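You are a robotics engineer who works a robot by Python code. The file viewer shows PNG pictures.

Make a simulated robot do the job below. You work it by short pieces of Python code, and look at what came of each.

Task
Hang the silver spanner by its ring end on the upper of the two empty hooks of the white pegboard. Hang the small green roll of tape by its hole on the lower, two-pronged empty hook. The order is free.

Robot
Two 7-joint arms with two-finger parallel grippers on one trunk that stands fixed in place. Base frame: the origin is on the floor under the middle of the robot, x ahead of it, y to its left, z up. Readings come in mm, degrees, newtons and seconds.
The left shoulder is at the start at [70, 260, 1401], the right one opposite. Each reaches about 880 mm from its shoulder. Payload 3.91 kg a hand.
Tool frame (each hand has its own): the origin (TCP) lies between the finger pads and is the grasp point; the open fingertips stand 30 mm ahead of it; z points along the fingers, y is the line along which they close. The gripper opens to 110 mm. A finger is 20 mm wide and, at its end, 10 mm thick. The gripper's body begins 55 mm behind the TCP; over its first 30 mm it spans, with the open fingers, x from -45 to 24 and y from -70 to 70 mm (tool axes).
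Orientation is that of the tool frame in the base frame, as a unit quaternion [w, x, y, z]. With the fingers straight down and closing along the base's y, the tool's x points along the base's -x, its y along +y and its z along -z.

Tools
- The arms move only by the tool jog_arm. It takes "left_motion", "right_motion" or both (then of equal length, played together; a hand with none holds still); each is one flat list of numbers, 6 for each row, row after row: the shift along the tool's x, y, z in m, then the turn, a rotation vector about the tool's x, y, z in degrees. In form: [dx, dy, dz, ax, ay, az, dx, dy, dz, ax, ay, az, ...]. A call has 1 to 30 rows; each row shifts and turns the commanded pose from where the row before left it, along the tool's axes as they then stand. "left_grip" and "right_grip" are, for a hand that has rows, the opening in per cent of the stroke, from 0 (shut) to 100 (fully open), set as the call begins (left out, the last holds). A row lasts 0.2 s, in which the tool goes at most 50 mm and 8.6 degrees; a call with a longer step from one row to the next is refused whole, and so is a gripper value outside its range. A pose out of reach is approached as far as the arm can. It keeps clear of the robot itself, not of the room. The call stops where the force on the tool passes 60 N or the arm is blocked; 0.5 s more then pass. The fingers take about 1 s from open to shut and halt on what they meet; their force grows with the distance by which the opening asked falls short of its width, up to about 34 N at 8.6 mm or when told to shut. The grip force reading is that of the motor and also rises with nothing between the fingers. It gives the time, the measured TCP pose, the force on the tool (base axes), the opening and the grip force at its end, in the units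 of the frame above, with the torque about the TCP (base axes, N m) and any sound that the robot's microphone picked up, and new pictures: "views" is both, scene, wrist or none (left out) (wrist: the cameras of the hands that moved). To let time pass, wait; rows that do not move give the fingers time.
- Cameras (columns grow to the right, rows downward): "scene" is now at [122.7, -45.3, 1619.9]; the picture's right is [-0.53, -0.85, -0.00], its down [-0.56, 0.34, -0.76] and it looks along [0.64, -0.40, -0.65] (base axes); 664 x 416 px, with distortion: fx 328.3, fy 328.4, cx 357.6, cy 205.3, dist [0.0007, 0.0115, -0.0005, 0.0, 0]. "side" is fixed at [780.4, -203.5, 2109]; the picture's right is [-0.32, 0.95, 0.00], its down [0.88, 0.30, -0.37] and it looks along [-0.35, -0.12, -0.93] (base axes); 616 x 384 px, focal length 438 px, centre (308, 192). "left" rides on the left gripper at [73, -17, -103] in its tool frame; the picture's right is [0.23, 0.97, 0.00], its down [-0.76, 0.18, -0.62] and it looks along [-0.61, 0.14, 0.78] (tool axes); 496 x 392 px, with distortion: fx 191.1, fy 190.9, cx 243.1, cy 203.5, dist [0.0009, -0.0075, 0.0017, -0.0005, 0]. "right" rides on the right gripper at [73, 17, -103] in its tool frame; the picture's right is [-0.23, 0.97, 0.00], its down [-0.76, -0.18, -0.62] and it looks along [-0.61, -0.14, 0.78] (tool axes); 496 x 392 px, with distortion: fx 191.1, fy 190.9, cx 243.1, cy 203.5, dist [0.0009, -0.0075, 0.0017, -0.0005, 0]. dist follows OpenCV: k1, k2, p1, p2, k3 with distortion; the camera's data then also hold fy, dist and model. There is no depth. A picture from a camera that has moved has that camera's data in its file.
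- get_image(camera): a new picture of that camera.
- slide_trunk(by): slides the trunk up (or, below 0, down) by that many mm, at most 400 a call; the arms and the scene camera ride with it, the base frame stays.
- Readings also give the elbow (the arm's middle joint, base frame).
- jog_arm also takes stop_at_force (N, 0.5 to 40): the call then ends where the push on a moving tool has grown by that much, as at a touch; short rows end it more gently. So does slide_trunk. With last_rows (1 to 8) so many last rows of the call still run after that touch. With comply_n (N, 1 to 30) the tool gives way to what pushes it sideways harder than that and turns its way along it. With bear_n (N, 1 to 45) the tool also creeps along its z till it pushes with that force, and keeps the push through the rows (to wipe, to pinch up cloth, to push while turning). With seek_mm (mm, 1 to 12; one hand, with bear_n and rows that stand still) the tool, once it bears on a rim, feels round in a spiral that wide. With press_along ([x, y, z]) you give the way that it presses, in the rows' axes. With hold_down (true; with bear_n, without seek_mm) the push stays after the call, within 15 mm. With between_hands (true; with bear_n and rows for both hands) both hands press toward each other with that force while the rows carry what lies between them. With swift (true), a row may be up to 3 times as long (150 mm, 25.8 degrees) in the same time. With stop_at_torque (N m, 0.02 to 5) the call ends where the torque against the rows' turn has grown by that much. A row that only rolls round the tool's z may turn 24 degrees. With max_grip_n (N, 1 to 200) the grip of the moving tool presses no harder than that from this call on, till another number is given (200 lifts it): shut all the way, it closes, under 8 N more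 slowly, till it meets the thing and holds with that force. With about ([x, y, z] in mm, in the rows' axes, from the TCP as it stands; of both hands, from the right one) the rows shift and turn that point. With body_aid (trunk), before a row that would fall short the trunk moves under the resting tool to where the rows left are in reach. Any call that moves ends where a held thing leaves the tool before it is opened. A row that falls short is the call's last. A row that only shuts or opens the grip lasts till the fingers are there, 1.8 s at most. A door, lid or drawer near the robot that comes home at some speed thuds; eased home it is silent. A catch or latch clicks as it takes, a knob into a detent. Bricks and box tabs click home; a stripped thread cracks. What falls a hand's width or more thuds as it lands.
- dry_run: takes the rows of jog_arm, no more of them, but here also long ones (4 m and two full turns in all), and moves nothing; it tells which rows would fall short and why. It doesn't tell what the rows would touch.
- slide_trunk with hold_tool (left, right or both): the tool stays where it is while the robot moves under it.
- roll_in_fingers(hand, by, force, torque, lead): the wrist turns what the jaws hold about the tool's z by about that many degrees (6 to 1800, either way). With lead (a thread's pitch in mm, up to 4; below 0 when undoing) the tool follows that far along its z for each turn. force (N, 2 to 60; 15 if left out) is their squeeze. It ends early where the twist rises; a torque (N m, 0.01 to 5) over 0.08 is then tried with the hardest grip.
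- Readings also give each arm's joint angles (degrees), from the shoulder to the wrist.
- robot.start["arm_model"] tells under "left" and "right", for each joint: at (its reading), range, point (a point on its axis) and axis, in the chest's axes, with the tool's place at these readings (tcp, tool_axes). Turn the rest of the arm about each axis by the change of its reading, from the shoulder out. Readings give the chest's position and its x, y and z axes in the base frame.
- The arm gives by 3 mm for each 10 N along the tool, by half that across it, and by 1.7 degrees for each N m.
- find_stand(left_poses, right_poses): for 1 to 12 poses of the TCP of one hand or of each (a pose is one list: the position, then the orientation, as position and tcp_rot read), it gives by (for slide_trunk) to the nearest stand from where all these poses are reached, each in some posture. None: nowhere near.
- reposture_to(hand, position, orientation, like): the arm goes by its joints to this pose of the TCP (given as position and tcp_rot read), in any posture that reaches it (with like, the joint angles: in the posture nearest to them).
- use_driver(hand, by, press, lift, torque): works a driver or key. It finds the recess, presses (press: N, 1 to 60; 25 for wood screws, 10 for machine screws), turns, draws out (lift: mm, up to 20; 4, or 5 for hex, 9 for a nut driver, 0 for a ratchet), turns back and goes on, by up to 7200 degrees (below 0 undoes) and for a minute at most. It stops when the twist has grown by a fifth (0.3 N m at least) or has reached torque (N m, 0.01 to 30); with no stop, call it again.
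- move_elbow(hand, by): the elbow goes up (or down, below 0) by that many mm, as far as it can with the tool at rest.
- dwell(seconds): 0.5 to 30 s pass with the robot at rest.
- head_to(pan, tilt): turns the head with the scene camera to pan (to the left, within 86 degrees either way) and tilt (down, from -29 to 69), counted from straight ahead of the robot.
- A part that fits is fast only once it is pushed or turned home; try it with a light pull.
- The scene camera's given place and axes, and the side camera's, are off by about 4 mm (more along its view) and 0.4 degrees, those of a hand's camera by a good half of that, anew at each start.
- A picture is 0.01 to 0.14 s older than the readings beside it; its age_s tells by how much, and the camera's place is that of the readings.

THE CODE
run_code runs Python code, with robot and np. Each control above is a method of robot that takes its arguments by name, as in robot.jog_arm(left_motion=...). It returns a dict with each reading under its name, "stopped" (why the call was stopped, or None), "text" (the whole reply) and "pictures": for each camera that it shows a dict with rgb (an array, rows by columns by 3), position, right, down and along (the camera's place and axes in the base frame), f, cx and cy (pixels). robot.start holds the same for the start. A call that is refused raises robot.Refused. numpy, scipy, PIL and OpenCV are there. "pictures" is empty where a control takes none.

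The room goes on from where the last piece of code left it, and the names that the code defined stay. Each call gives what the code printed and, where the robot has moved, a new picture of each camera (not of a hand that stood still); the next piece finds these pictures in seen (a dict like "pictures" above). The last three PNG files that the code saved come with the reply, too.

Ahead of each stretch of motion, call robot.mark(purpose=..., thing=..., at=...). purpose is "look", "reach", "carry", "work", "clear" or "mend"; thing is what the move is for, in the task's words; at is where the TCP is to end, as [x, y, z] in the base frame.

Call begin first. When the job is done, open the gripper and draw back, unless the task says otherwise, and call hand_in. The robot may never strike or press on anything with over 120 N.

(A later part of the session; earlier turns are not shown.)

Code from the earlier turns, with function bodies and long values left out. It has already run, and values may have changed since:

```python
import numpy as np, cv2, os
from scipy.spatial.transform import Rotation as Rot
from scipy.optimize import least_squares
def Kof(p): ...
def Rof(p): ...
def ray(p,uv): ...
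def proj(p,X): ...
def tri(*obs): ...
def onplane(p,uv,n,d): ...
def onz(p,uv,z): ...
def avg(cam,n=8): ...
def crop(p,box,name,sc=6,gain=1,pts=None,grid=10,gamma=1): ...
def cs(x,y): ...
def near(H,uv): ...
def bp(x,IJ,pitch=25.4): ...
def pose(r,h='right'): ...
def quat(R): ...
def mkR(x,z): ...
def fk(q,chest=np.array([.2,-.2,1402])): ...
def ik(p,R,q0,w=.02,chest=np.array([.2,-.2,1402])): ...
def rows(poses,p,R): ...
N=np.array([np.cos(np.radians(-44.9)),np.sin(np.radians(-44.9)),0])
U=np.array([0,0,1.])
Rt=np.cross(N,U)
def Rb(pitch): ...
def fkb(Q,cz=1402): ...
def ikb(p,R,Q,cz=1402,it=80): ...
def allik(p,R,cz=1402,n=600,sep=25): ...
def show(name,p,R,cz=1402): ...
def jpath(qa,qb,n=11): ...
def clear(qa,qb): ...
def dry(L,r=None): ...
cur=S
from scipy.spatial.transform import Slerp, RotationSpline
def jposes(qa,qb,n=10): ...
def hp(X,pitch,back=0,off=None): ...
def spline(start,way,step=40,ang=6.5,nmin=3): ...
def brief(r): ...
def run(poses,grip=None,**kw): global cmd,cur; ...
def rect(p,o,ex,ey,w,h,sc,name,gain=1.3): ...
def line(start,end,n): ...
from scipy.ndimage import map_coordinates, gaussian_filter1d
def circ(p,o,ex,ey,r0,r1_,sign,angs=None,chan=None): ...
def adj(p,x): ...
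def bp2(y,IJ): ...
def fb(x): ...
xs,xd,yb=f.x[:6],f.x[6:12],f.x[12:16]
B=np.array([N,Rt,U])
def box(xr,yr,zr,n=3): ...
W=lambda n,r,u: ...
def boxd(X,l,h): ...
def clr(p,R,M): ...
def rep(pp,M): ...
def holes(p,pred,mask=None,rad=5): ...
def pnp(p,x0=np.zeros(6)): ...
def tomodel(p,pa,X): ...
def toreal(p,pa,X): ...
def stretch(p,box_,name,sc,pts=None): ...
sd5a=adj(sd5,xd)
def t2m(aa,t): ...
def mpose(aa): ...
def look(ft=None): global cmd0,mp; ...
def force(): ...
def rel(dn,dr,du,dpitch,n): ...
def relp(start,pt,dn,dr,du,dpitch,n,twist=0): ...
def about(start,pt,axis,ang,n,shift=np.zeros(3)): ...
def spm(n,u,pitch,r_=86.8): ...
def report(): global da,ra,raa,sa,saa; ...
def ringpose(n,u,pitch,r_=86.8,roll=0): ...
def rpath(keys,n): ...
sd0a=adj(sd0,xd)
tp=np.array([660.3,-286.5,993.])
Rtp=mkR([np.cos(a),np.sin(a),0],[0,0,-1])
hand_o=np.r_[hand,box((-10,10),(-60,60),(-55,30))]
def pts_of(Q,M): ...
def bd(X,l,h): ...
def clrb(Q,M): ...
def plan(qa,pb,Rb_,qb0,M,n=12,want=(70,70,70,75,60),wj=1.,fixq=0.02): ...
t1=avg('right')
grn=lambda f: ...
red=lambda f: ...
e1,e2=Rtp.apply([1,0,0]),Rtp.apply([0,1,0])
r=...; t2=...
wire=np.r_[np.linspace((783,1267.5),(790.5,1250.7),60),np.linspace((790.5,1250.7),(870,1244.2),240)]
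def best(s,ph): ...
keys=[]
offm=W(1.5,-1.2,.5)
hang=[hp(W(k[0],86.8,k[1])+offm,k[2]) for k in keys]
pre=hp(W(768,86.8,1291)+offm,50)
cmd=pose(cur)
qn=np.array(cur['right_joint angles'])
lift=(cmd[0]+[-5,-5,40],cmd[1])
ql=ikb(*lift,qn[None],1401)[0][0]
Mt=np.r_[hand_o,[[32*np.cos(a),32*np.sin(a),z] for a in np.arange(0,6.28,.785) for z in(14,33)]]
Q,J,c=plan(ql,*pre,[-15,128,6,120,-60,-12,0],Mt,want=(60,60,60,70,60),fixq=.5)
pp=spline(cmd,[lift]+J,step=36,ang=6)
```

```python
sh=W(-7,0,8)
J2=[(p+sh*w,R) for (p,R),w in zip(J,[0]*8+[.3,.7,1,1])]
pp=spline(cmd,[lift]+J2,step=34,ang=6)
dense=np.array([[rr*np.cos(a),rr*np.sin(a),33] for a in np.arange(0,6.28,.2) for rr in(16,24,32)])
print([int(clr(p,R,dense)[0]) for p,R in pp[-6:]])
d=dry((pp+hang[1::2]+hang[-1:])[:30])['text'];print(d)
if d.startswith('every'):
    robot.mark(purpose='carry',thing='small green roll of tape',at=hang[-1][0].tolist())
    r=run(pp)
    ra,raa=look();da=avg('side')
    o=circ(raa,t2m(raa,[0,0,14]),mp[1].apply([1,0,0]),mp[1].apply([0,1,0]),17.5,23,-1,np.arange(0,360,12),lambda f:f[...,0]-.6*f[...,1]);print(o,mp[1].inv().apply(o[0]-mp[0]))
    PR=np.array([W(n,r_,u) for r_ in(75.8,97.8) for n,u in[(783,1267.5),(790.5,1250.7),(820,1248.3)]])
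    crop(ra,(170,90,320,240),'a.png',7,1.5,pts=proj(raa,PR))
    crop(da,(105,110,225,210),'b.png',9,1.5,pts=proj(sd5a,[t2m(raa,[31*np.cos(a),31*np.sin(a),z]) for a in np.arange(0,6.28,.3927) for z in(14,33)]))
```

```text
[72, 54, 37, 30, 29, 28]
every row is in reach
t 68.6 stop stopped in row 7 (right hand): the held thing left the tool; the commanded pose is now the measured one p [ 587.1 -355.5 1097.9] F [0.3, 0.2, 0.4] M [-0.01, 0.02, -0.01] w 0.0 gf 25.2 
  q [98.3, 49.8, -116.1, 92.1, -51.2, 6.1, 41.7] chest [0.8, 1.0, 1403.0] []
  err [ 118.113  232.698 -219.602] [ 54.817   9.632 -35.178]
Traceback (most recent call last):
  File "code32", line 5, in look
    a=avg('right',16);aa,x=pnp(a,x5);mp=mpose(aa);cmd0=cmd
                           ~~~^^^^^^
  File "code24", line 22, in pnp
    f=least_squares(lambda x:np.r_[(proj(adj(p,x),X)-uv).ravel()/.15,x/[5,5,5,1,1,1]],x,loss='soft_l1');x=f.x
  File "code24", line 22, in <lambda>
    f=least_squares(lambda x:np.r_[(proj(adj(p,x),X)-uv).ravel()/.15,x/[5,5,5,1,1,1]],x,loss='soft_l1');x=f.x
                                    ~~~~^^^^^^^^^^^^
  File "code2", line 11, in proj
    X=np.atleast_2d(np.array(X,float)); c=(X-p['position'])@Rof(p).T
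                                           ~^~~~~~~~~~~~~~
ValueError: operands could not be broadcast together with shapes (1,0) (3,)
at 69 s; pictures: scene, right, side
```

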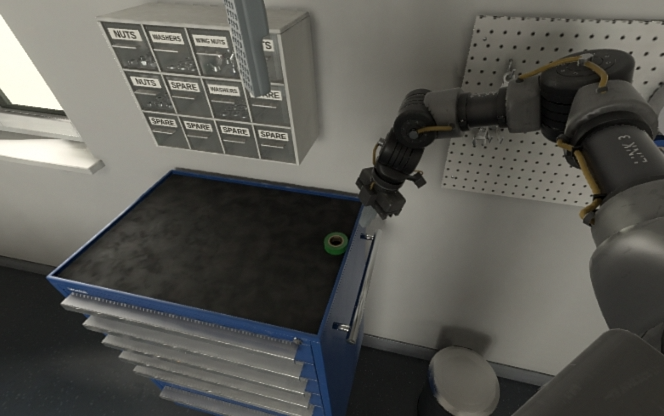

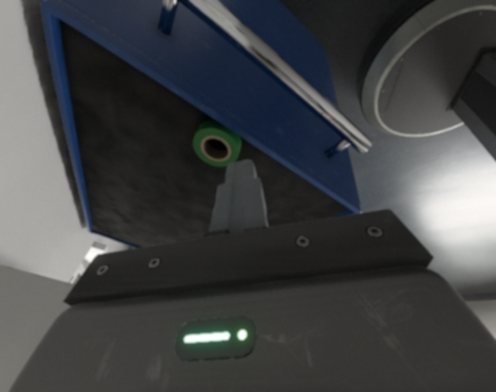

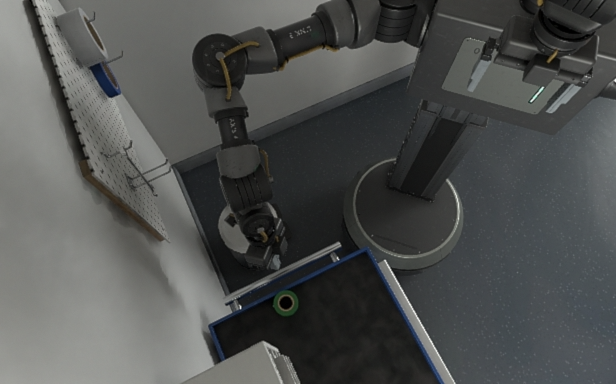

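```python
print(cur['text'])
t3=avg('right',16);poset3=pose(cur);s3=avg('scene',16);d3=avg('side',16)
crop(t3,(170,100,270,190),'a.png',10,1.8);crop(s3,(305,215,375,275),'b.png',14,1.8);crop(d3,(260,275,320,330),'c.png',15,1.8)
```

```text
time: 68.6
left_position: [316.4, -32.4, 1570.5]
left_tcp_rot: [-0.001, -0.001, 1.0, 0.001]
left_contact_force: [0.4, -0.1, 0.2]
left_torque: [-0.03, 0.01, 0.0]
left_gripper_width: 110.0
left_grip_force: 0.1
left_joint angles: [169.3, -4.4, -112.2, 88.2, -53.1, 79.6, -165.0]
left_elbow: [150.2, 204.1, 1768.6]
right_position: [587.1, -355.5, 1097.9]
right_tcp_rot: [-0.163, 0.709, -0.686, -0.004]
right_contact_force: [0.3, 0.2, 0.4]
right_torque: [-0.01, 0.02, -0.01]
right_gripper_width: 0.0
right_grip_force: 25.2
right_joint angles: [98.3, 49.8, -116.1, 92.1, -51.2, 6.1, 41.7]
right_elbow: [334.9, -530.4, 1430.1]
right joints allow a turn about the tool's z of: [140.0, -220.0]
trunk travel left (down, up): [-913.0, 27.0]
chest position: [0.8, 1.0, 1403.0]
chest axes: [[1.0, 0.0001, -0.001], [-0.0001, 1.0, -0.0007], [0.001, 0.0007, 1.0]]
head pan, tilt: [-31.8, 40.8]
stopped in row 7 (right hand): the held thing left the tool; the commanded pose is now the measured one
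at 69 s; pictures: a.png, b.png, c.png
```

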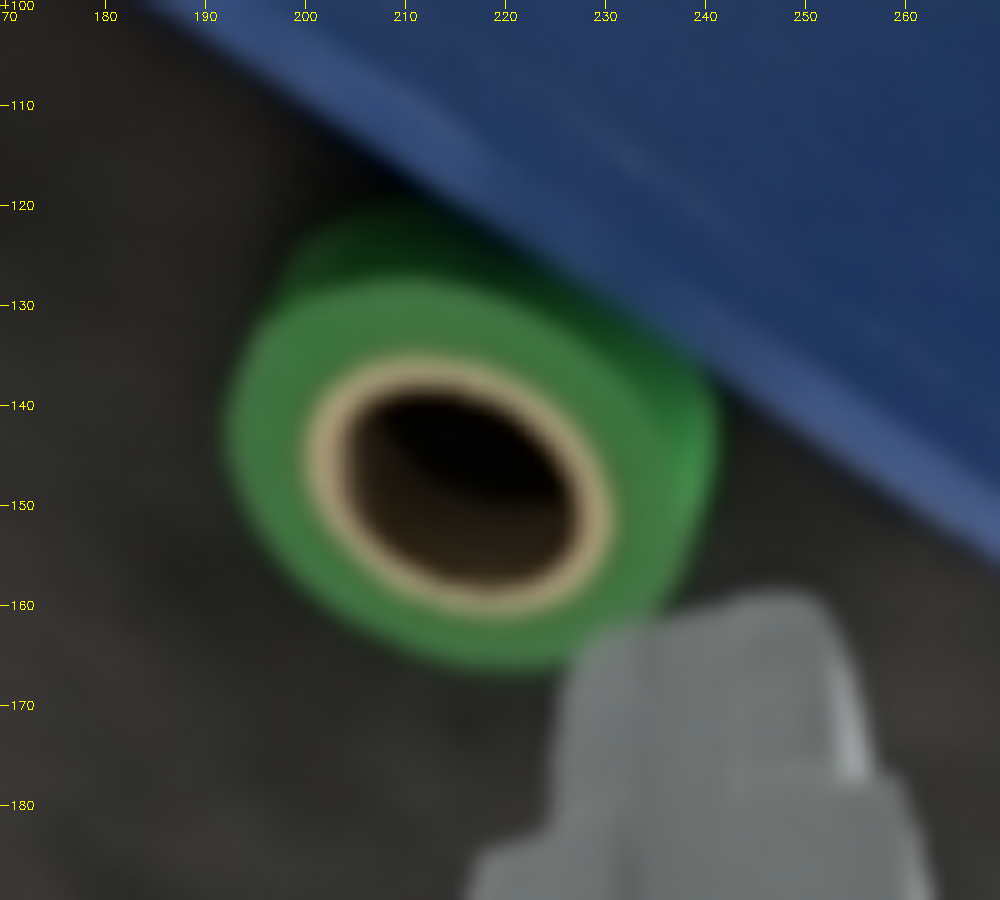

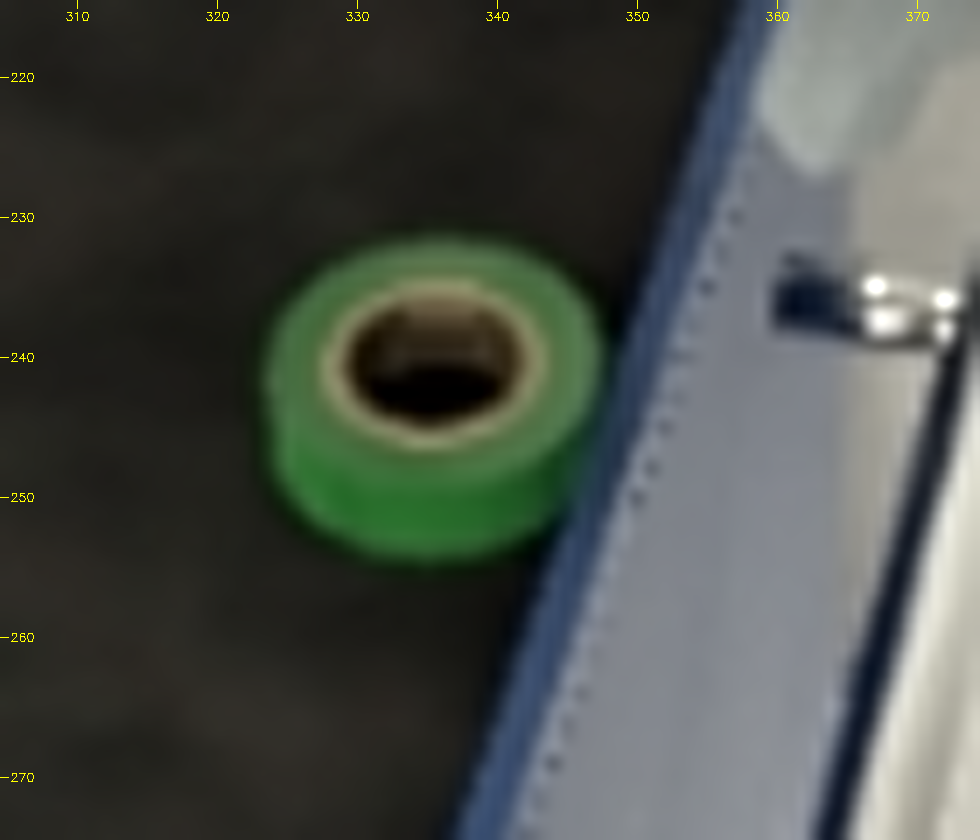

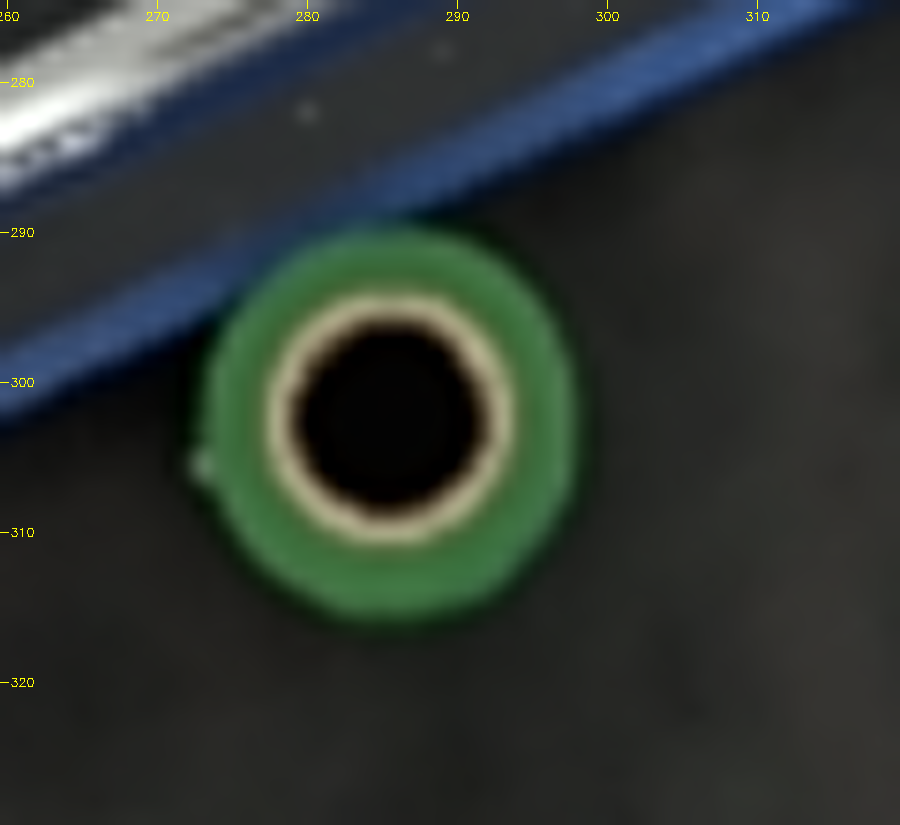

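```python
core=lambda f:f[...,0]-.6*f[...,1]
def edges(p,o,ex,ey,r0,r1_,sign,chan,angs=np.arange(0,360,8)):
    g=chan(p['f32']);E=[]
    for a in np.radians(angs):
        rr=np.arange(r0,r1_,.05);uv=proj(p,o+rr[:,None]*(np.cos(a)*ex+np.sin(a)*ey))
        v=map_coordinates(g,[uv[:,1],uv[:,0]],order=3,mode='nearest');E.append(uv[np.argmax(sign*gaussian_filter1d(v,6,order=1,mode='nearest'))])
    return np.array(E)
def fitroll(p,o,R,rad=19.7):
    ex,ey=R.apply([1,0,0]),R.apply([0,1,0])
    o=circ(p,o,ex,ey,17,24,-1,np.arange(0,360,15),core)[0];E=edges(p,o,ex,ey,17.8,22.5,-1,core)
    def f(x):
        n=(R*Rot.from_rotvec(np.radians([x[3],x[4],0]))).apply([0,0,1]);return np.array([np.linalg.norm(onplane(p,e,n,n@x[:3])-x[:3])-rad for e in E])
    s=least_squares(f,np.r_[o,0.1,0.1],loss='soft_l1',f_scale=.15,diff_step=None);return s.x[:3],s.x[3:],np.std(s.fun)
print(circ(t1,[660,-286.5,978.7],e1,e2,17,24,-1,np.arange(0,360,12),core),circ(t2,[661,-288,978.7],e1,e2,17,24,-1,np.arange(0,360,12),core))
print(fitroll(t1,[660,-286.5,978.7],Rtp),fitroll(t2,[661,-288,978.7],Rtp))
X,e=tri((t3,(215.4,148)),(adj(s3,xs),(335.6,240.5)),(adj(d3,xd),(285.5,302.3)));print(X,B@X,e)
print(fitroll(t3,X,Rtp),onz(adj(d3,xd),(285.5,302.3),978.7)-onz(sd0a,(291.5,305.8),978.7))
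for z in [968,972,976,980]:
    print(z,[ (B@onz(p_,uv,z))[1].round(1) for p_,uv in [(t3,(200,110.5)),(t3,(260,150)),(t1,(250,92)),(t1,(330,120.5)),(t2,(250,111)),(adj(d3,xd),(300,283.7)),(adj(s3,xs),(352,230))]])
crop(t2,(150,130,350,240),'a.png',6,2.2)
```

```text
(array([ 659.734, -286.857,  978.7  ]), np.float64(41.11), np.float64(0.09)) (array([ 661.424, -288.016,  978.7  ]), np.float64(41.13), np.float64(0.06))
(array([ 658.31 , -289.498,  986.086]), array([ 0.077, -0.114]), np.float64(0.060073445251856)) (array([ 659.889, -290.824,  983.632]), array([-0.022, -0.035]), np.float64(0.051546997652252964))
[ 657.422 -304.544  976.537] [ 680.648 -248.335  976.537] [[0.6, 0.0], [-0.1, -0.1], [-0.2, 0.2]]
(array([ 652.674, -311.574,  987.894]), array([ 0.475, -1.737]), np.float64(0.0638633827544593)) [ -3.281 -17.279   0.   ]
968 [np.float64(-218.6), np.float64(-219.1), np.float64(-217.5), np.float64(-217.8), np.float64(-217.1), np.float64(-221.0), np.float64(-217.5)]
972 [np.float64(-215.8), np.float64(-216.3), np.float64(-217.0), np.float64(-217.3), np.float64(-216.3), np.float64(-221.7), np.float64(-216.5)]
976 [np.float64(-212.9), np.float64(-213.4), np.float64(-216.5), np.float64(-216.7), np.float64(-215.4), np.float64(-222.3), np.float64(-215.5)]
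980 [np.float64(-210.0), np.float64(-210.5), np.float64(-216.0), np.float64(-216.2), np.float64(-214.6), np.float64(-223.0), np.float64(-214.5)]
at 69 s; pictures: a.png
```

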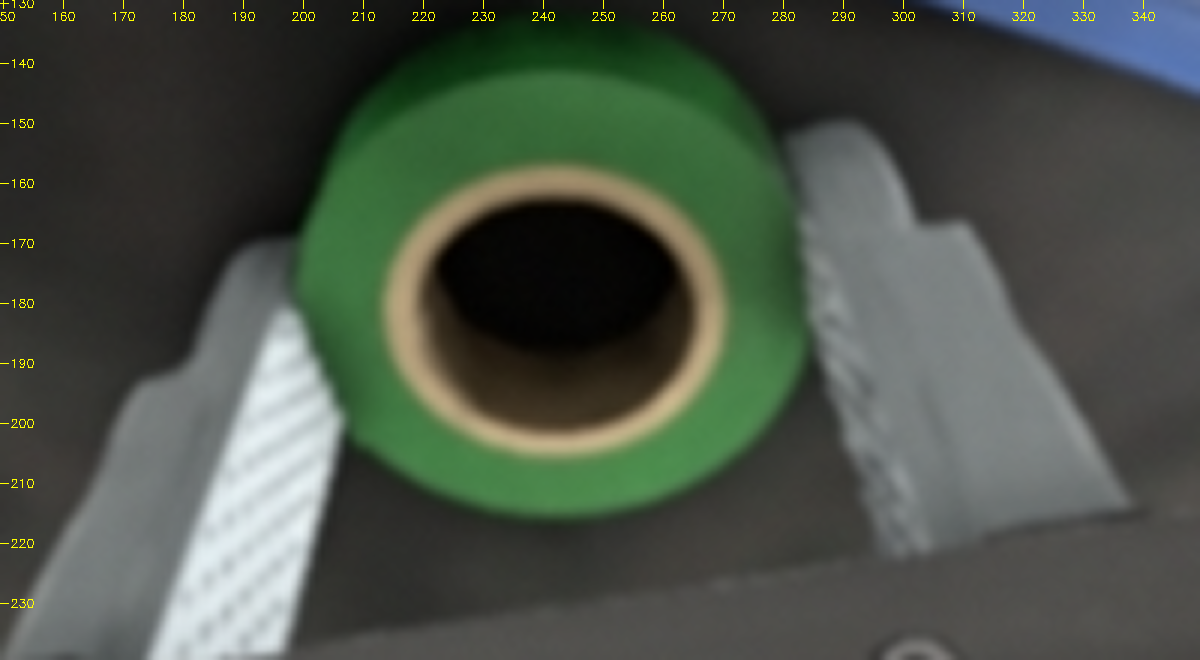

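```python
tp2=np.array([656.6,-304.2,990.5]);a=np.radians(-122);Rt2=mkR([np.cos(a),np.sin(a),0],[0,0,-1])
cmd=pose(cur)
pp=spline(cmd,[(tp2+[-22,-16,82],Slerp([0,1],Rot.concatenate([cmd[1],Rt2]))(.75)),(tp2+[-1,-1,48],Rt2),(tp2+[0,0,25],Rt2)],step=20,ang=5)
rep(pp,hand_o)
d=dry(pp+[(tp2,Rt2)])['text'];print(d)
if d.startswith('every'):
    robot.mark(purpose='mend',thing='small green roll of tape',at=tp2.tolist())
    r=run(pp,grip=72)
    t4=avg('right');p,R=pose(cur)
    o=circ(t4,[656.6,-304.2,978.7],e1,e2,17,24,-1,np.arange(0,360,12),core);print(o,R.inv().apply(o[0]-p),mpose(t4)[1].inv().apply(o[0]-mpose(t4)[0]))
    crop(t4,(150,80,350,240),'a.png',5,1.8)
```

```text
[ 589. -354. 1098.] [ 0.21  0.23 -0.95] [142.  74. 128. 132.]
[ 593. -351. 1097.] [ 0.2   0.2  -0.96] [148.  75. 121. 135.]
[ 599. -346. 1096.] [ 0.18  0.17 -0.97] [158.  76. 111. 137.]
[ 606. -341. 1094.] [ 0.16  0.14 -0.98] [168.  75. 101. 135.]
[ 613. -336. 1091.] [ 0.14  0.11 -0.98] [180.  73.  90. 132.]
[ 621. -330. 1085.] [ 0.11  0.09 -0.99] [193.  69.  80. 130.]
[ 631. -323. 1076.] [ 0.08  0.06 -1.  ] [208.  63.  68. 127.]
[ 641. -315. 1065.] [ 0.05  0.03 -1.  ] [226.  53.  50. 125.]
[ 651. -308. 1051.] [ 0.01  0.01 -1.  ] [243.  40.  35. 122.]
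[ 656. -305. 1034.] [-0. -0. -1.] [255.  24.  27. 121.]
[ 657. -304. 1022.] [-0. -0. -1.] [259.  12.  27. 121.]
[ 657. -304. 1016.] [ 0.  0. -1.] [262.   6.  27. 122.]
every row is in reach
t 71.4 stop None p [ 656.6 -304.8 1016.6] F [0.3, -0.3, 0.3] M [0.02, -0.01, 0.0] w 79.3 gf 0.0 
  q [86.5, 18.7, -118.3, 47.7, -65.0, 16.8, 65.6] chest [0.1, 0.7, 1401.4] []
  err [ 0.  -0.6  1.1] [ 0.056 -0.1    0.154]
(array([ 657.223, -306.13 ,  978.7  ]), np.float64(40.89), np.float64(0.06)) [ 0.868 -1.194 37.9  ] [-1.011 -0.032 37.267]
at 71 s; pictures: scene, right, side, a.png
```

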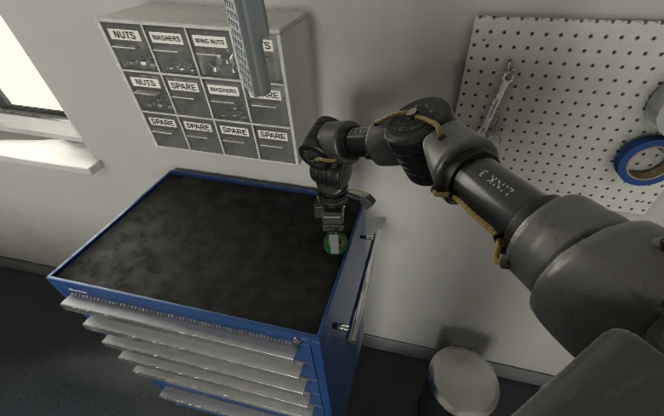

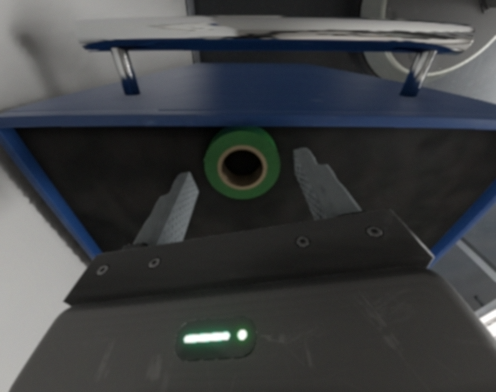

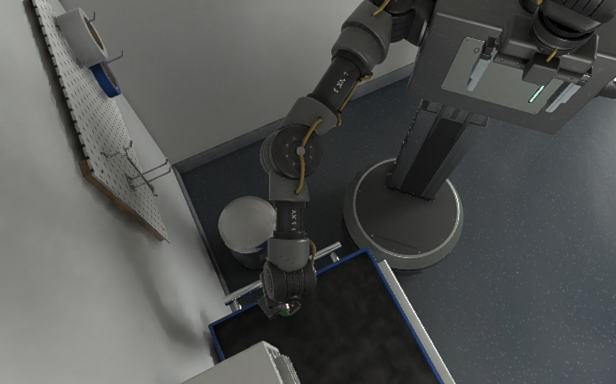

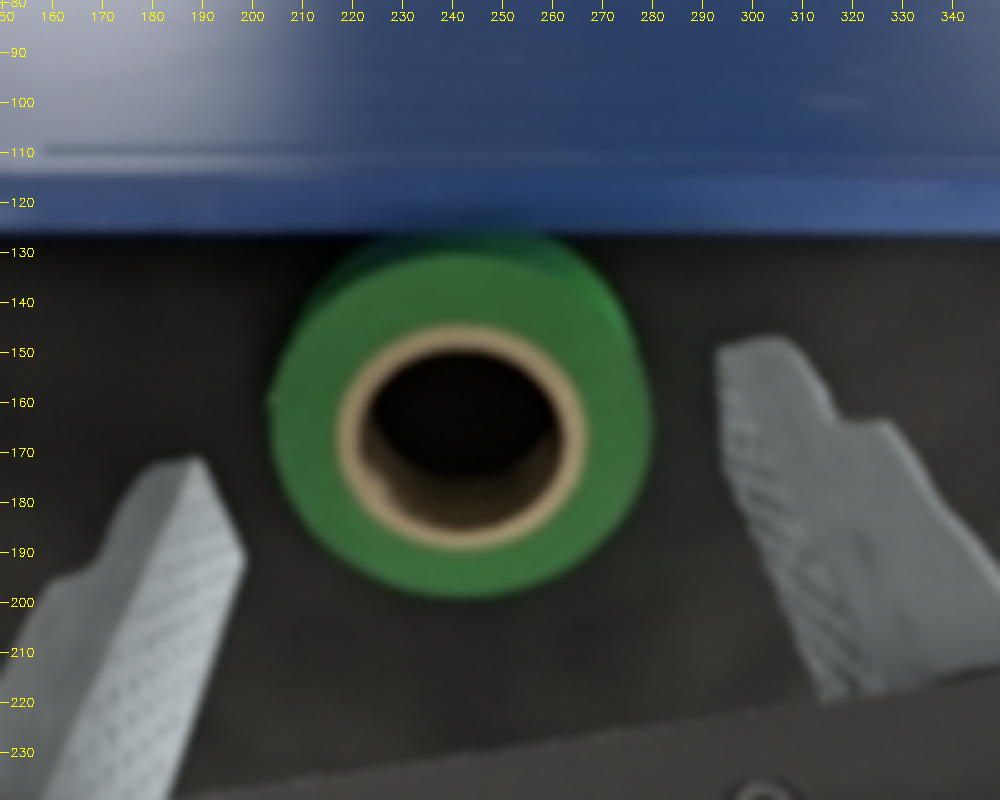

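```python
g0=(cmd[0]+Rt2.apply([-1.2,0,0])-U*21,Rt2)
r=run(line(cmd,g0,5)+line(g0,(g0[0]-U*5.0,Rt2),4),stop_at_force=3)
r=run([cmd],grip=0,max_grip_n=14)
def intool():
    a=avg('right',6);p,R=mpose(a);o,t,e=fitroll(a,p+R.apply([0,0,11.5]),R,20.55);print('  roll in tool',R.inv().apply(o-p),'tilt',t,round(e,2));return a
intool()
r=run(line(cmd,(cmd[0]+U*7-Rt*2,cmd[1]),3))
intool()
for i in range(2):
    r=robot.dwell(seconds=1.5);print(r['time'],r['right_gripper_width'],r['right_grip_force'],r['right_contact_force']);a=intool()
crop(a,(150,100,350,240),'a.png',5,1.8)
```

```text
t 73.6 stop None p [ 657.9 -303.7  991.6] F [-0.9, -0.5, 0.2] M [0.02, -0.02, 0.01] w 79.3 gf 0.0 
  q [83.5, 16.8, -119.1, 43.4, -63.0, 17.3, 64.3] chest [0.0, 0.7, 1401.4] []
  err [ 0.664 -0.518  2.1  ] [ 0.111 -0.2    0.154]
t 75.2 stop None p [ 658.  -304.   991.9] F [-0.8, -0.2, 0.0] M [0.02, 0.04, 0.01] w 61.3 gf 12.7 
  q [83.5, 16.8, -119.1, 43.2, -63.0, 17.4, 64.2] chest [-0.1, 0.7, 1401.4] []
  err [ 0.764 -0.818  2.4  ] [ 0.111 -0.2    0.154]
  roll in tool [ 0.259  0.359 12.566] tilt [-0.083 -0.189] 0.05
t 76.1 stop None p [ 658.8 -303.5  997.6] F [0.2, -0.4, -0.7] M [0.01, -0.02, 0.03] w 61.0 gf 12.9 
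  q [84.2, 16.8, -118.9, 43.6, -63.7, 17.5, 64.3] chest [0.0, 0.7, 1401.4] []
  err [ 0.152 -1.734  1.1  ] [ 0.111 -0.2    0.154]
  roll in tool [ 0.344  0.359 12.406] tilt [-0.054 -0.051] 0.07
77.6 61.0 12.4 [-0.3, 0.6, 0.6]
  roll in tool [ 0.323  0.357 12.469] tilt [-0.239 -0.037] 0.07
79.1 61.0 12.7 [0.5, 0.4, 0.2]
  roll in tool [ 0.288  0.366 12.517] tilt [-0.187 -0.238] 0.06
at 79 s; pictures: scene, right, side, a.png
```

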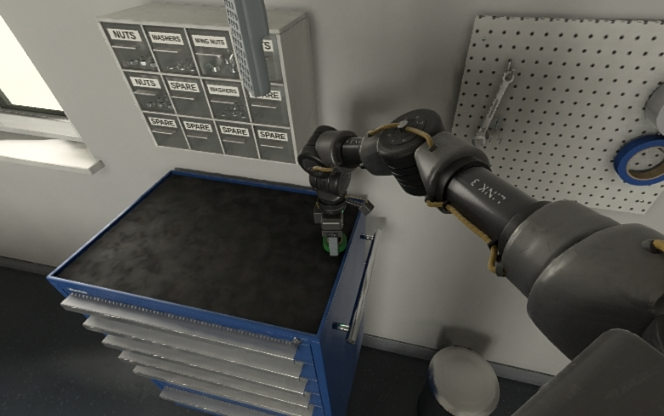

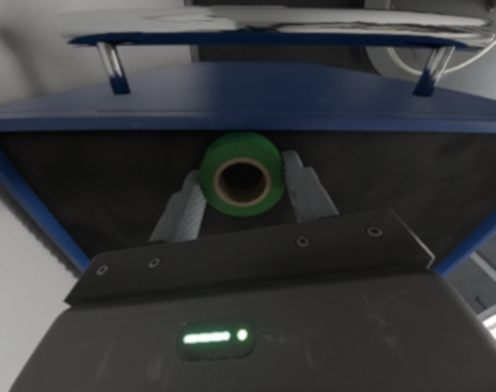

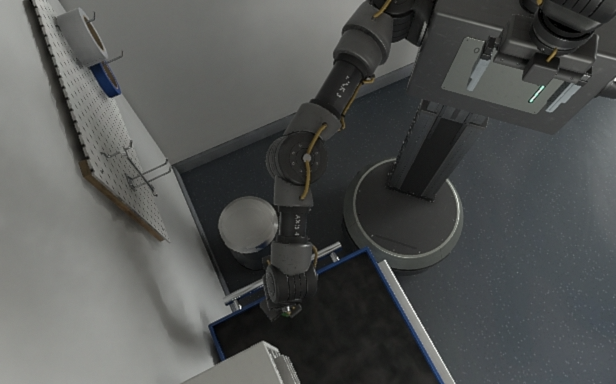

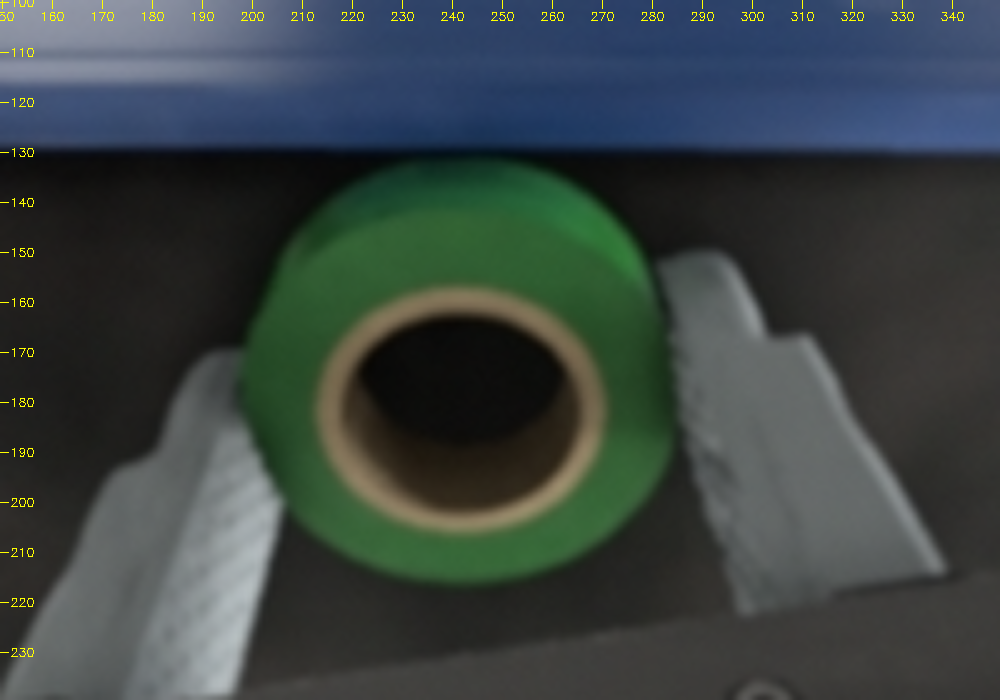

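```python
ringt=np.array([.3,.35,22.])
pre=hp(W(762,86.8,1298)+offm,50);hang=[hp(W(k[0],86.8,k[1])+offm,k[2]) for k in keys]
qn=np.array(cur['right_joint angles'])
lift=(cmd[0]+U*42-N*22-Rt*2,cmd[1]);ql=ikb(*lift,qn[None],1401)[0][0]
Q,J,c=plan(ql,*pre,[-15,128,6,120,-60,-12,0],Mt,want=(60,60,60,65,60),fixq=.5)
for i in range(len(Q)): print(Q[i].round(),J[i][0].round(),c[i].round())
pp=spline(cmd,[(cmd[0]+U*20-N*6-Rt*2,cmd[1]),lift]+J,step=23,ang=4.6);print(len(pp))
print([int(clr(p,R,dense)[0]) for p,R in pp[-7:]]);print([(B@p).round() for p,R in pp[:7]])
d=dry(pp)['text'];d2=dry(pp[1::2]+hang)['text'];print(d,d2)
def treport():
    global ra,raa
    ra,raa=look();da=avg('side');intool()
    PR=np.array([W(n,r_,u) for r_ in(75.8,97.8) for n,u in[(783,1267.5),(790.5,1250.7)]])
    crop(ra,(170,90,320,240),'a.png',7,1.5,pts=proj(raa,PR))
    crop(da,(105,110,225,210),'b.png',9,1.5,pts=proj(sd5a,[t2m(raa,[31*np.cos(a),31*np.sin(a),z]) for a in np.arange(0,6.28,.3927) for z in(12.5,31.5)]))
if d.startswith('every') and d2.startswith('every'):
    robot.mark(purpose='carry',thing='small green roll of tape',at=hang[-1][0].tolist())
    r=run(pp)
    if r['stopped'] is None: treport()
```

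```text
[  88.   32. -103.   68.  -71.    7.   63.] [ 625. -311. 1063.] [137. 142. 290.  47.  68.]
[ 85.  43. -92.  79. -72.   2.  56.] [ 602. -338. 1083.] [118. 124. 224.  64. 107.]
[ 79.  53. -82.  90. -73.  -2.  49.] [ 574. -365. 1099.] [ 95. 123. 172.  78. 149.]
[ 72.  62. -71. 100. -72.  -5.  42.] [ 543. -392. 1113.] [ 65.  98. 141.  99. 195.]
[ 63.  70. -60. 109. -72.  -7.  35.] [ 510. -418. 1129.] [ 60.  94. 134. 128. 234.]
[ 53.  77. -48. 116. -70.  -8.  29.] [ 477. -444. 1148.] [ 60.  94. 146. 162. 270.]
[ 43.  84. -37. 122. -68.  -8.  23.] [ 449. -468. 1170.] [ 64.  98. 167. 199. 306.]
[ 32.  92. -27. 127. -65.  -8.  17.] [ 426. -490. 1194.] [ 72. 104. 187. 236. 336.]
[ 20. 100. -17. 129. -63.  -8.  12.] [ 413. -511. 1222.] [ 87. 107. 178. 272. 358.]
[  9. 108.  -8. 129. -60.  -9.   7.] [ 413. -532. 1251.] [ 70. 100. 179. 301. 371.]
[ -2. 118.  -0. 126. -59. -11.   2.] [ 430. -555. 1281.] [ 39.  73. 190. 323. 374.]
[-14. 127.   5. 119. -59. -14.  -3.] [ 470. -589. 1315.] [ 20.  19. 192. 343. 364.]
31
[65, 51, 38, 28, 27, 26, 25]
[array([ 678., -252., 1004.]), array([ 673., -253., 1018.]), array([ 659., -254., 1036.]), array([ 656., -242., 1050.]), array([ 662., -222., 1062.]), array([ 665., -203., 1073.]), array([ 665., -186., 1083.])]
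Traceback (most recent call last):
  File "code54", line 9, in <module>
    d=dry(pp)['text'];d2=dry(pp[1::2]+hang)['text'];print(d,d2)
      ~~~^^^^
  File "code10", line 2, in dry
    p,R=pose(r or cur);return robot.dry_run(right_motion=rows(L,p,R))
                              ~~~~~~~~~~~~~^^^^^^^^^^^^^^^^^^^^^^^^^^
Refused: motion must be a list of 6 to 180 entries
at 79 s; pictures: none, as the robot has not moved
```

```python
pp=spline(cmd,[(cmd[0]+U*20-N*4-Rt*2,cmd[1]),(cmd[0]+U*42-N*14+Rt*3,cmd[1])]+J,step=24,ang=4.8);print(len(pp))
d=dry(pp)['text'];d2=dry(pp[1::2]+hang)['text'];print(d,d2)
def treport():
    global ra,raa
    ra,raa=look();da=avg('side');intool()
    PR=np.array([W(n,r_,u) for r_ in(75.8,97.8) for n,u in[(783,1267.5),(790.5,1250.7)]])
    crop(ra,(170,90,320,240),'a.png',7,1.5,pts=proj(raa,PR))
    crop(da,(105,110,225,210),'b.png',9,1.5,pts=proj(sd5a,[t2m(raa,[31*np.cos(a),31*np.sin(a),z]) for a in np.arange(0,6.28,.3927) for z in(12.5,31.5)]))
if d.startswith('every') and d2.startswith('every'):
    robot.mark(purpose='carry',thing='small green roll of tape',at=hang[-1][0].tolist())
    r=run(pp)
    if r['stopped'] is None: treport()
```

```text
29
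right hand would fall short: row 22 (row 22: joint 5 at its end (1 is at the shoulder); short by 11.0 mm and 4.0 degrees; another posture of the arm reaches the last pose; with body_aid the robot looks for a place from which the rows are in reach) right hand would fall short: row 11, 21 (row 11: joint 5 at its end (1 is at the shoulder); short by 11.0 mm and 4.0 degrees; another posture of the arm reaches the last pose; with body_aid the robot looks for a place from which the rows are in reach)
at 79 s; pictures: scene, side
```

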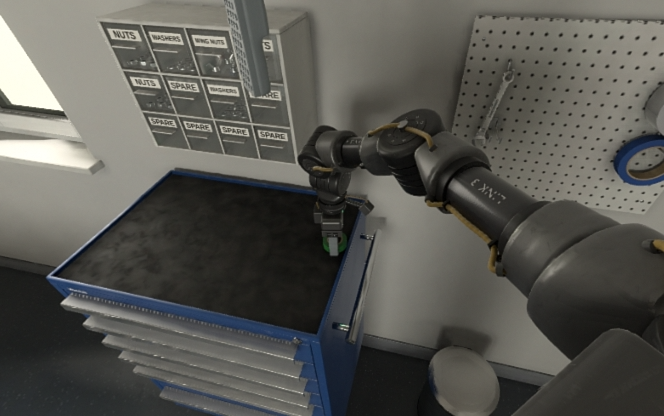

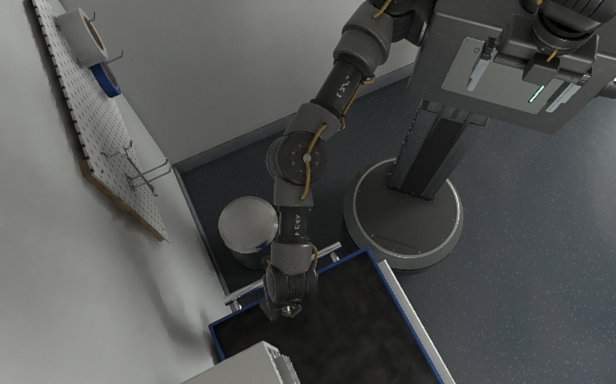

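```python
res={}
for d5 in [-8,0,8,16,24,32]:
    line_=''
    for d2_ in [-6,0,6]:
        w=np.exp(-((np.arange(12)-7)/2.6)**2);w=w-w[-1]*np.linspace(0,1,12)**4
        Q2=Q.copy();Q2[:,4]+=d5*w;Q2[:,1]+=d2_*w
        c,a,b=clrb(Q2,Mt);J2=[(a[i],Rot.from_matrix(b[i])) for i in range(11)]+[pre]
        pp=spline(cmd,[(cmd[0]+U*20-N*4-Rt*2,cmd[1]),(cmd[0]+U*42-N*14+Rt*3,cmd[1])]+J2,step=26,ang=5.8)
        if len(pp)>30: line_+=' long';continue
        res[d5,d2_]=pp;line_+=' | %d %d n%d %s %s'%(d5,d2_,len(pp),c[2:10].min(0).round(),dry(pp)['text'][:45])
    print(line_)
```

```text
| -8 -6 n25 [ 64.  99. 134.  78. 149.] right hand would fall short: row 19 (row 19:  | -8 0 n26 [ 60.  94. 134.  78. 150.] every row is in reach | -8 6 n27 [ 55.  89. 134.  78. 151.] every row is in reach
 | 0 -6 n25 [ 64.  99. 134.  78. 148.] every row is in reach | 0 0 n26 [ 60.  94. 134.  78. 149.] right hand would fall short: row 20 (row 20:  | 0 6 n27 [ 53.  87. 134.  78. 150.] every row is in reach
 | 8 -6 n27 [ 64.  97. 134.  78. 148.] every row is in reach | 8 0 n26 [ 58.  92. 134.  78. 149.] every row is in reach | 8 6 n27 [ 51.  85. 134.  78. 150.] right hand would fall short: row 21 (row 21: 
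 | 16 -6 n28 [ 64.  96. 134.  78. 147.] every row is in reach | 16 0 n28 [ 56.  90. 134.  78. 148.] every row is in reach | 16 6 n28 [ 48.  82. 134.  78. 149.] every row is in reach
 | 24 -6 n30 [ 65.  96. 134.  79. 146.] every row is in reach | 24 0 n29 [ 55.  89. 134.  79. 148.] every row is in reach | 24 6 n29 [ 45.  79. 134.  79. 149.] every row is in reach
 long long long
at 79 s; pictures: scene, side
```

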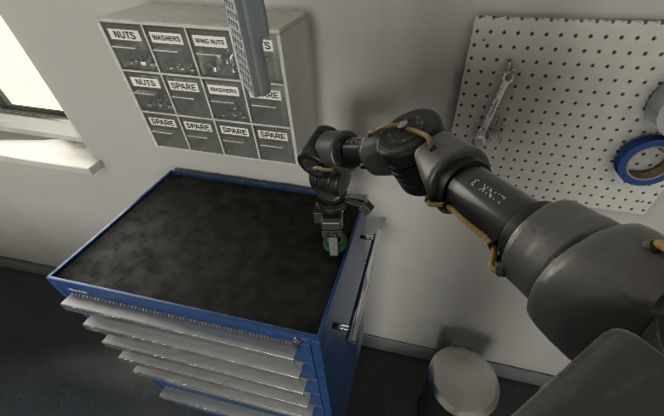

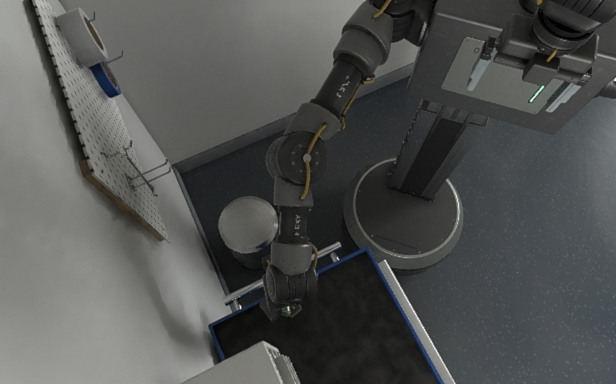

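```python
pp=res[16,-6];cl=[int(clr(p,R,np.r_[dense,hand_o])[0]) for p,R in pp[-9:]];print(cl)
if min(cl)>20:
    robot.mark(purpose='carry',thing='small green roll of tape',at=hang[-1][0].tolist())
    r=run(pp)
    if r['stopped'] is None: treport()
```

```text
[99, 89, 73, 57, 42, 29, 25, 25, 25]
t 85.5 stop None p [ 470.3 -590.1 1314.9] F [0.4, 0.0, -1.6] M [0.03, 0.03, 0.0] w 61.0 gf 12.6 
  q [153.7, 68.6, -143.9, 117.2, -83.8, -19.3, -6.3] chest [-0.1, 0.3, 1400.9] []
  err [-0.162 -0.925 -0.26 ] [ 0.058 -0.149 -0.099]
pnp 74 [ 1.607  0.492  0.175  0.094 -0.055  0.226] rms 0.09801461129986089
feature [ 762.7     86.684 1298.754] handle [ 726.066   86.571 1262.62 ] pitch 49.9 yaw -0.3 roll 0.1
  roll in tool [ 0.292  0.35  12.544] tilt [ 0.062 -0.072] 0.08
at 85 s; pictures: scene, right, side, a.png, b.png
```

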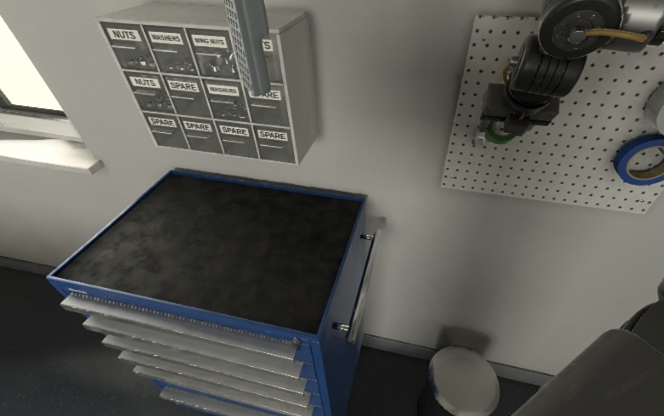

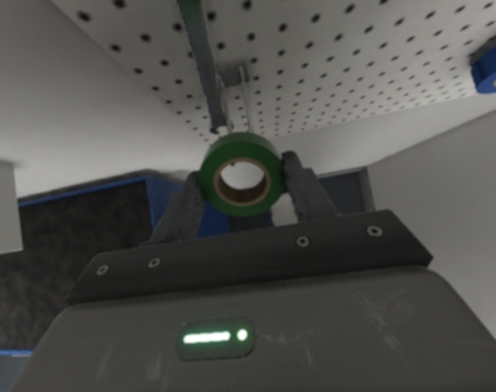

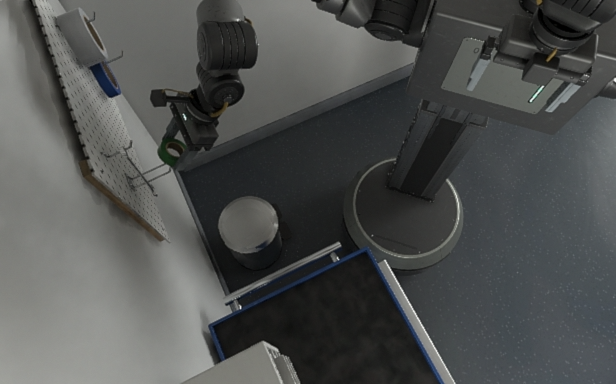

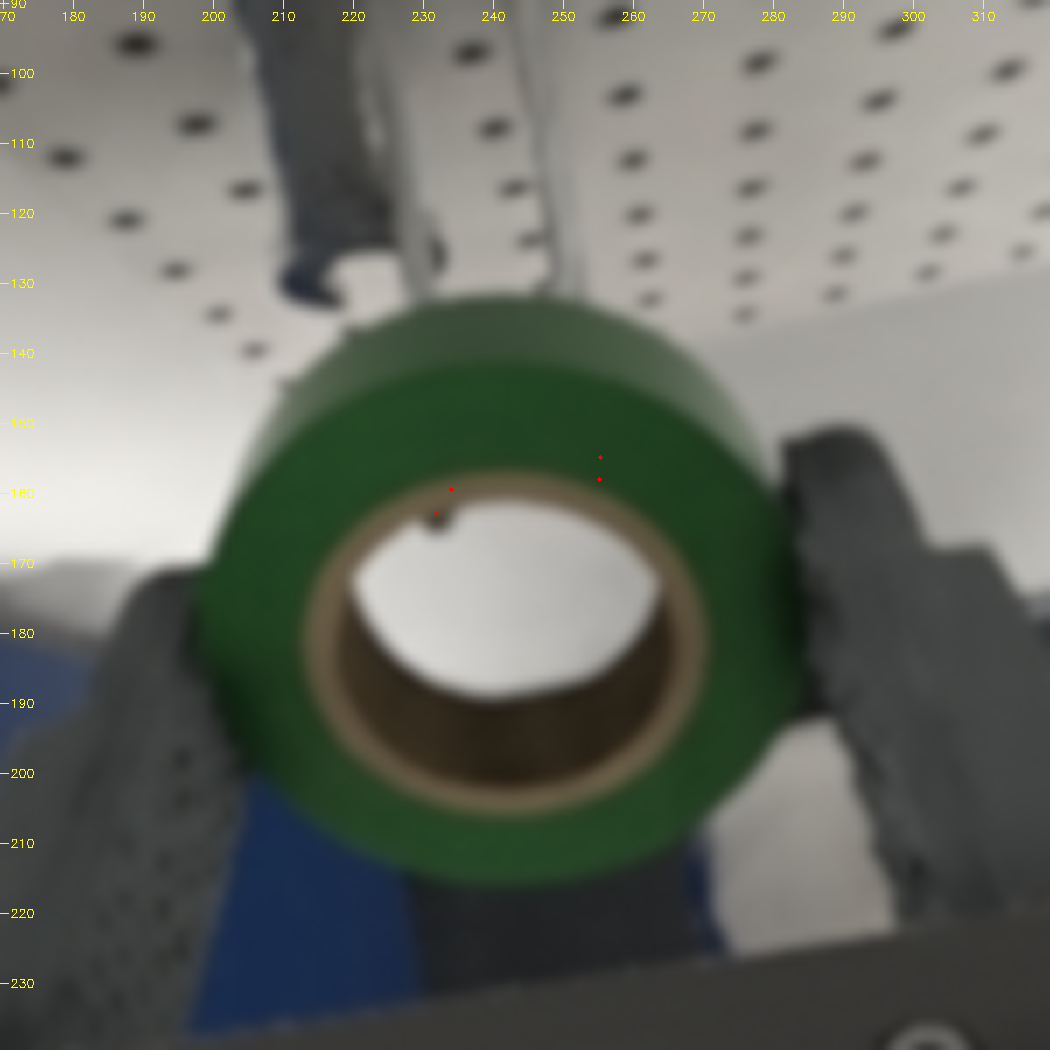

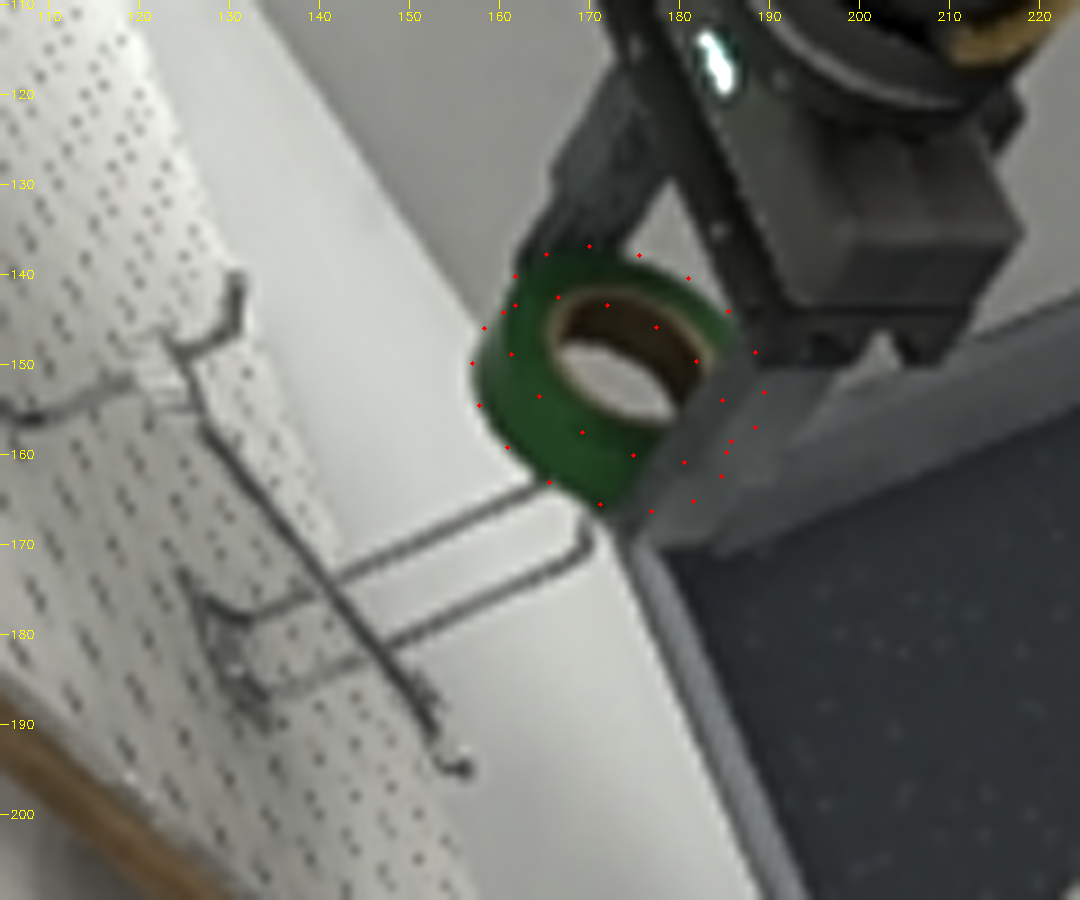

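```python
K=[(762.7,1298.75,49.9,86.7,0),(777.5,1274,48,86.8,0),(782,1266.3,47,86.8,0),(786.8,1259.1,44,86.8,0),(792.3,1253.3,35,86.8,0),(796.3,1251,22,86.8,0),(802,1249.8,12,86.8,0),(811,1249,7,86.8,0)]
HP=[ringpose(*k) for k in K[1:]]
print(dry(HP)['text'])
q=np.array(cur['right_joint angles'])
for p,R in HP:
    q,e=ikb(p,R,q[None],1401);q=q[0];print(q.round(),e.round(1),fkb(q[None],1401)[2][0,3].round())
print(dry(rpath(K,28))['text'])
```

```text
every row is in reach
[ 150.   70. -145.  116.  -79.  -25.   -8.] [0.] [ 167. -609. 1516.]
[ 148.   70. -146.  116.  -78.  -27.   -8.] [0.] [ 168. -610. 1512.]
[ 147.   71. -146.  117.  -76.  -32.   -7.] [0.] [ 169. -611. 1506.]
[ 143.   72. -147.  120.  -75.  -45.   -4.] [0.] [ 172. -614. 1494.]
[ 135.   71. -147.  124.  -74.  -64.    4.] [0.] [ 189. -612. 1481.]
[ 115.   75. -129.  123.  -77.  -80.    3.] [0.1] [ 190. -619. 1436.]
[ 116.   69. -138.  120.  -80.  -86.   16.] [0.] [ 219. -606. 1449.]
every row is in reach
at 85 s; pictures: scene, side
```

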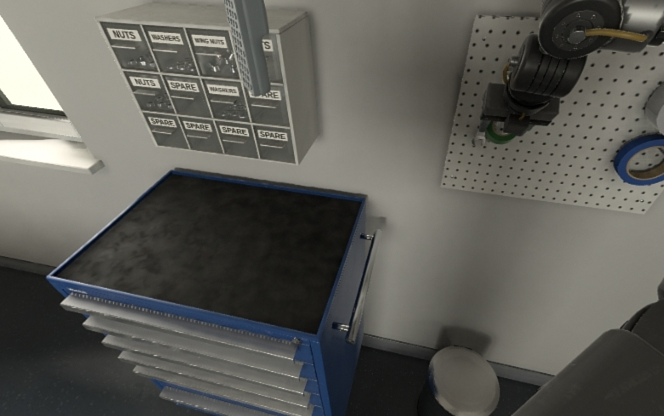

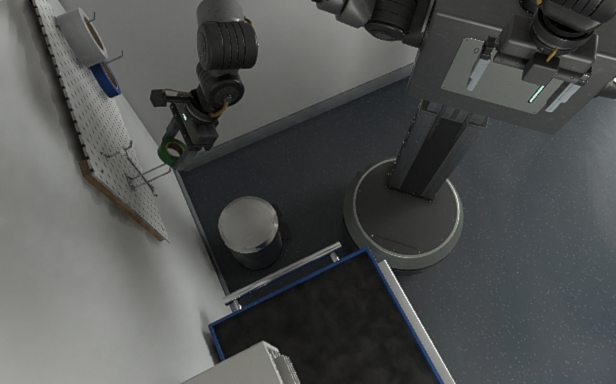

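```python
r=run(rpath(K[:3],10),stop_at_force=3)
print('F',B@np.array(r['right_contact_force']))
treport()
```

```text
t 88.0 stop None p [ 482.3 -605.3 1282.1] F [-0.8, 0.2, -0.4] M [0.0, -0.02, 0.03] w 61.0 gf 12.5 
  q [146.1, 71.7, -141.8, 115.5, -79.7, -27.6, -8.7] chest [0.1, -0.6, 1403.7] []
  err [-1.211 -3.022  0.129] [-0.058 -0.043 -0.043]
F [-0.708  0.423 -0.4  ]
pnp 75 [ 1.79   0.49  -0.824  0.047  0.079  0.276] rms 0.10351163402693127
feature [ 782.332   88.087 1265.314] handle [ 747.469   87.79  1227.47 ] pitch 47.1 yaw -0.1 roll -0.0
  roll in tool [ 0.323  0.364 12.579] tilt [-0.039 -0.059] 0.08
at 88 s; pictures: scene, right, side, a.png, b.png
```

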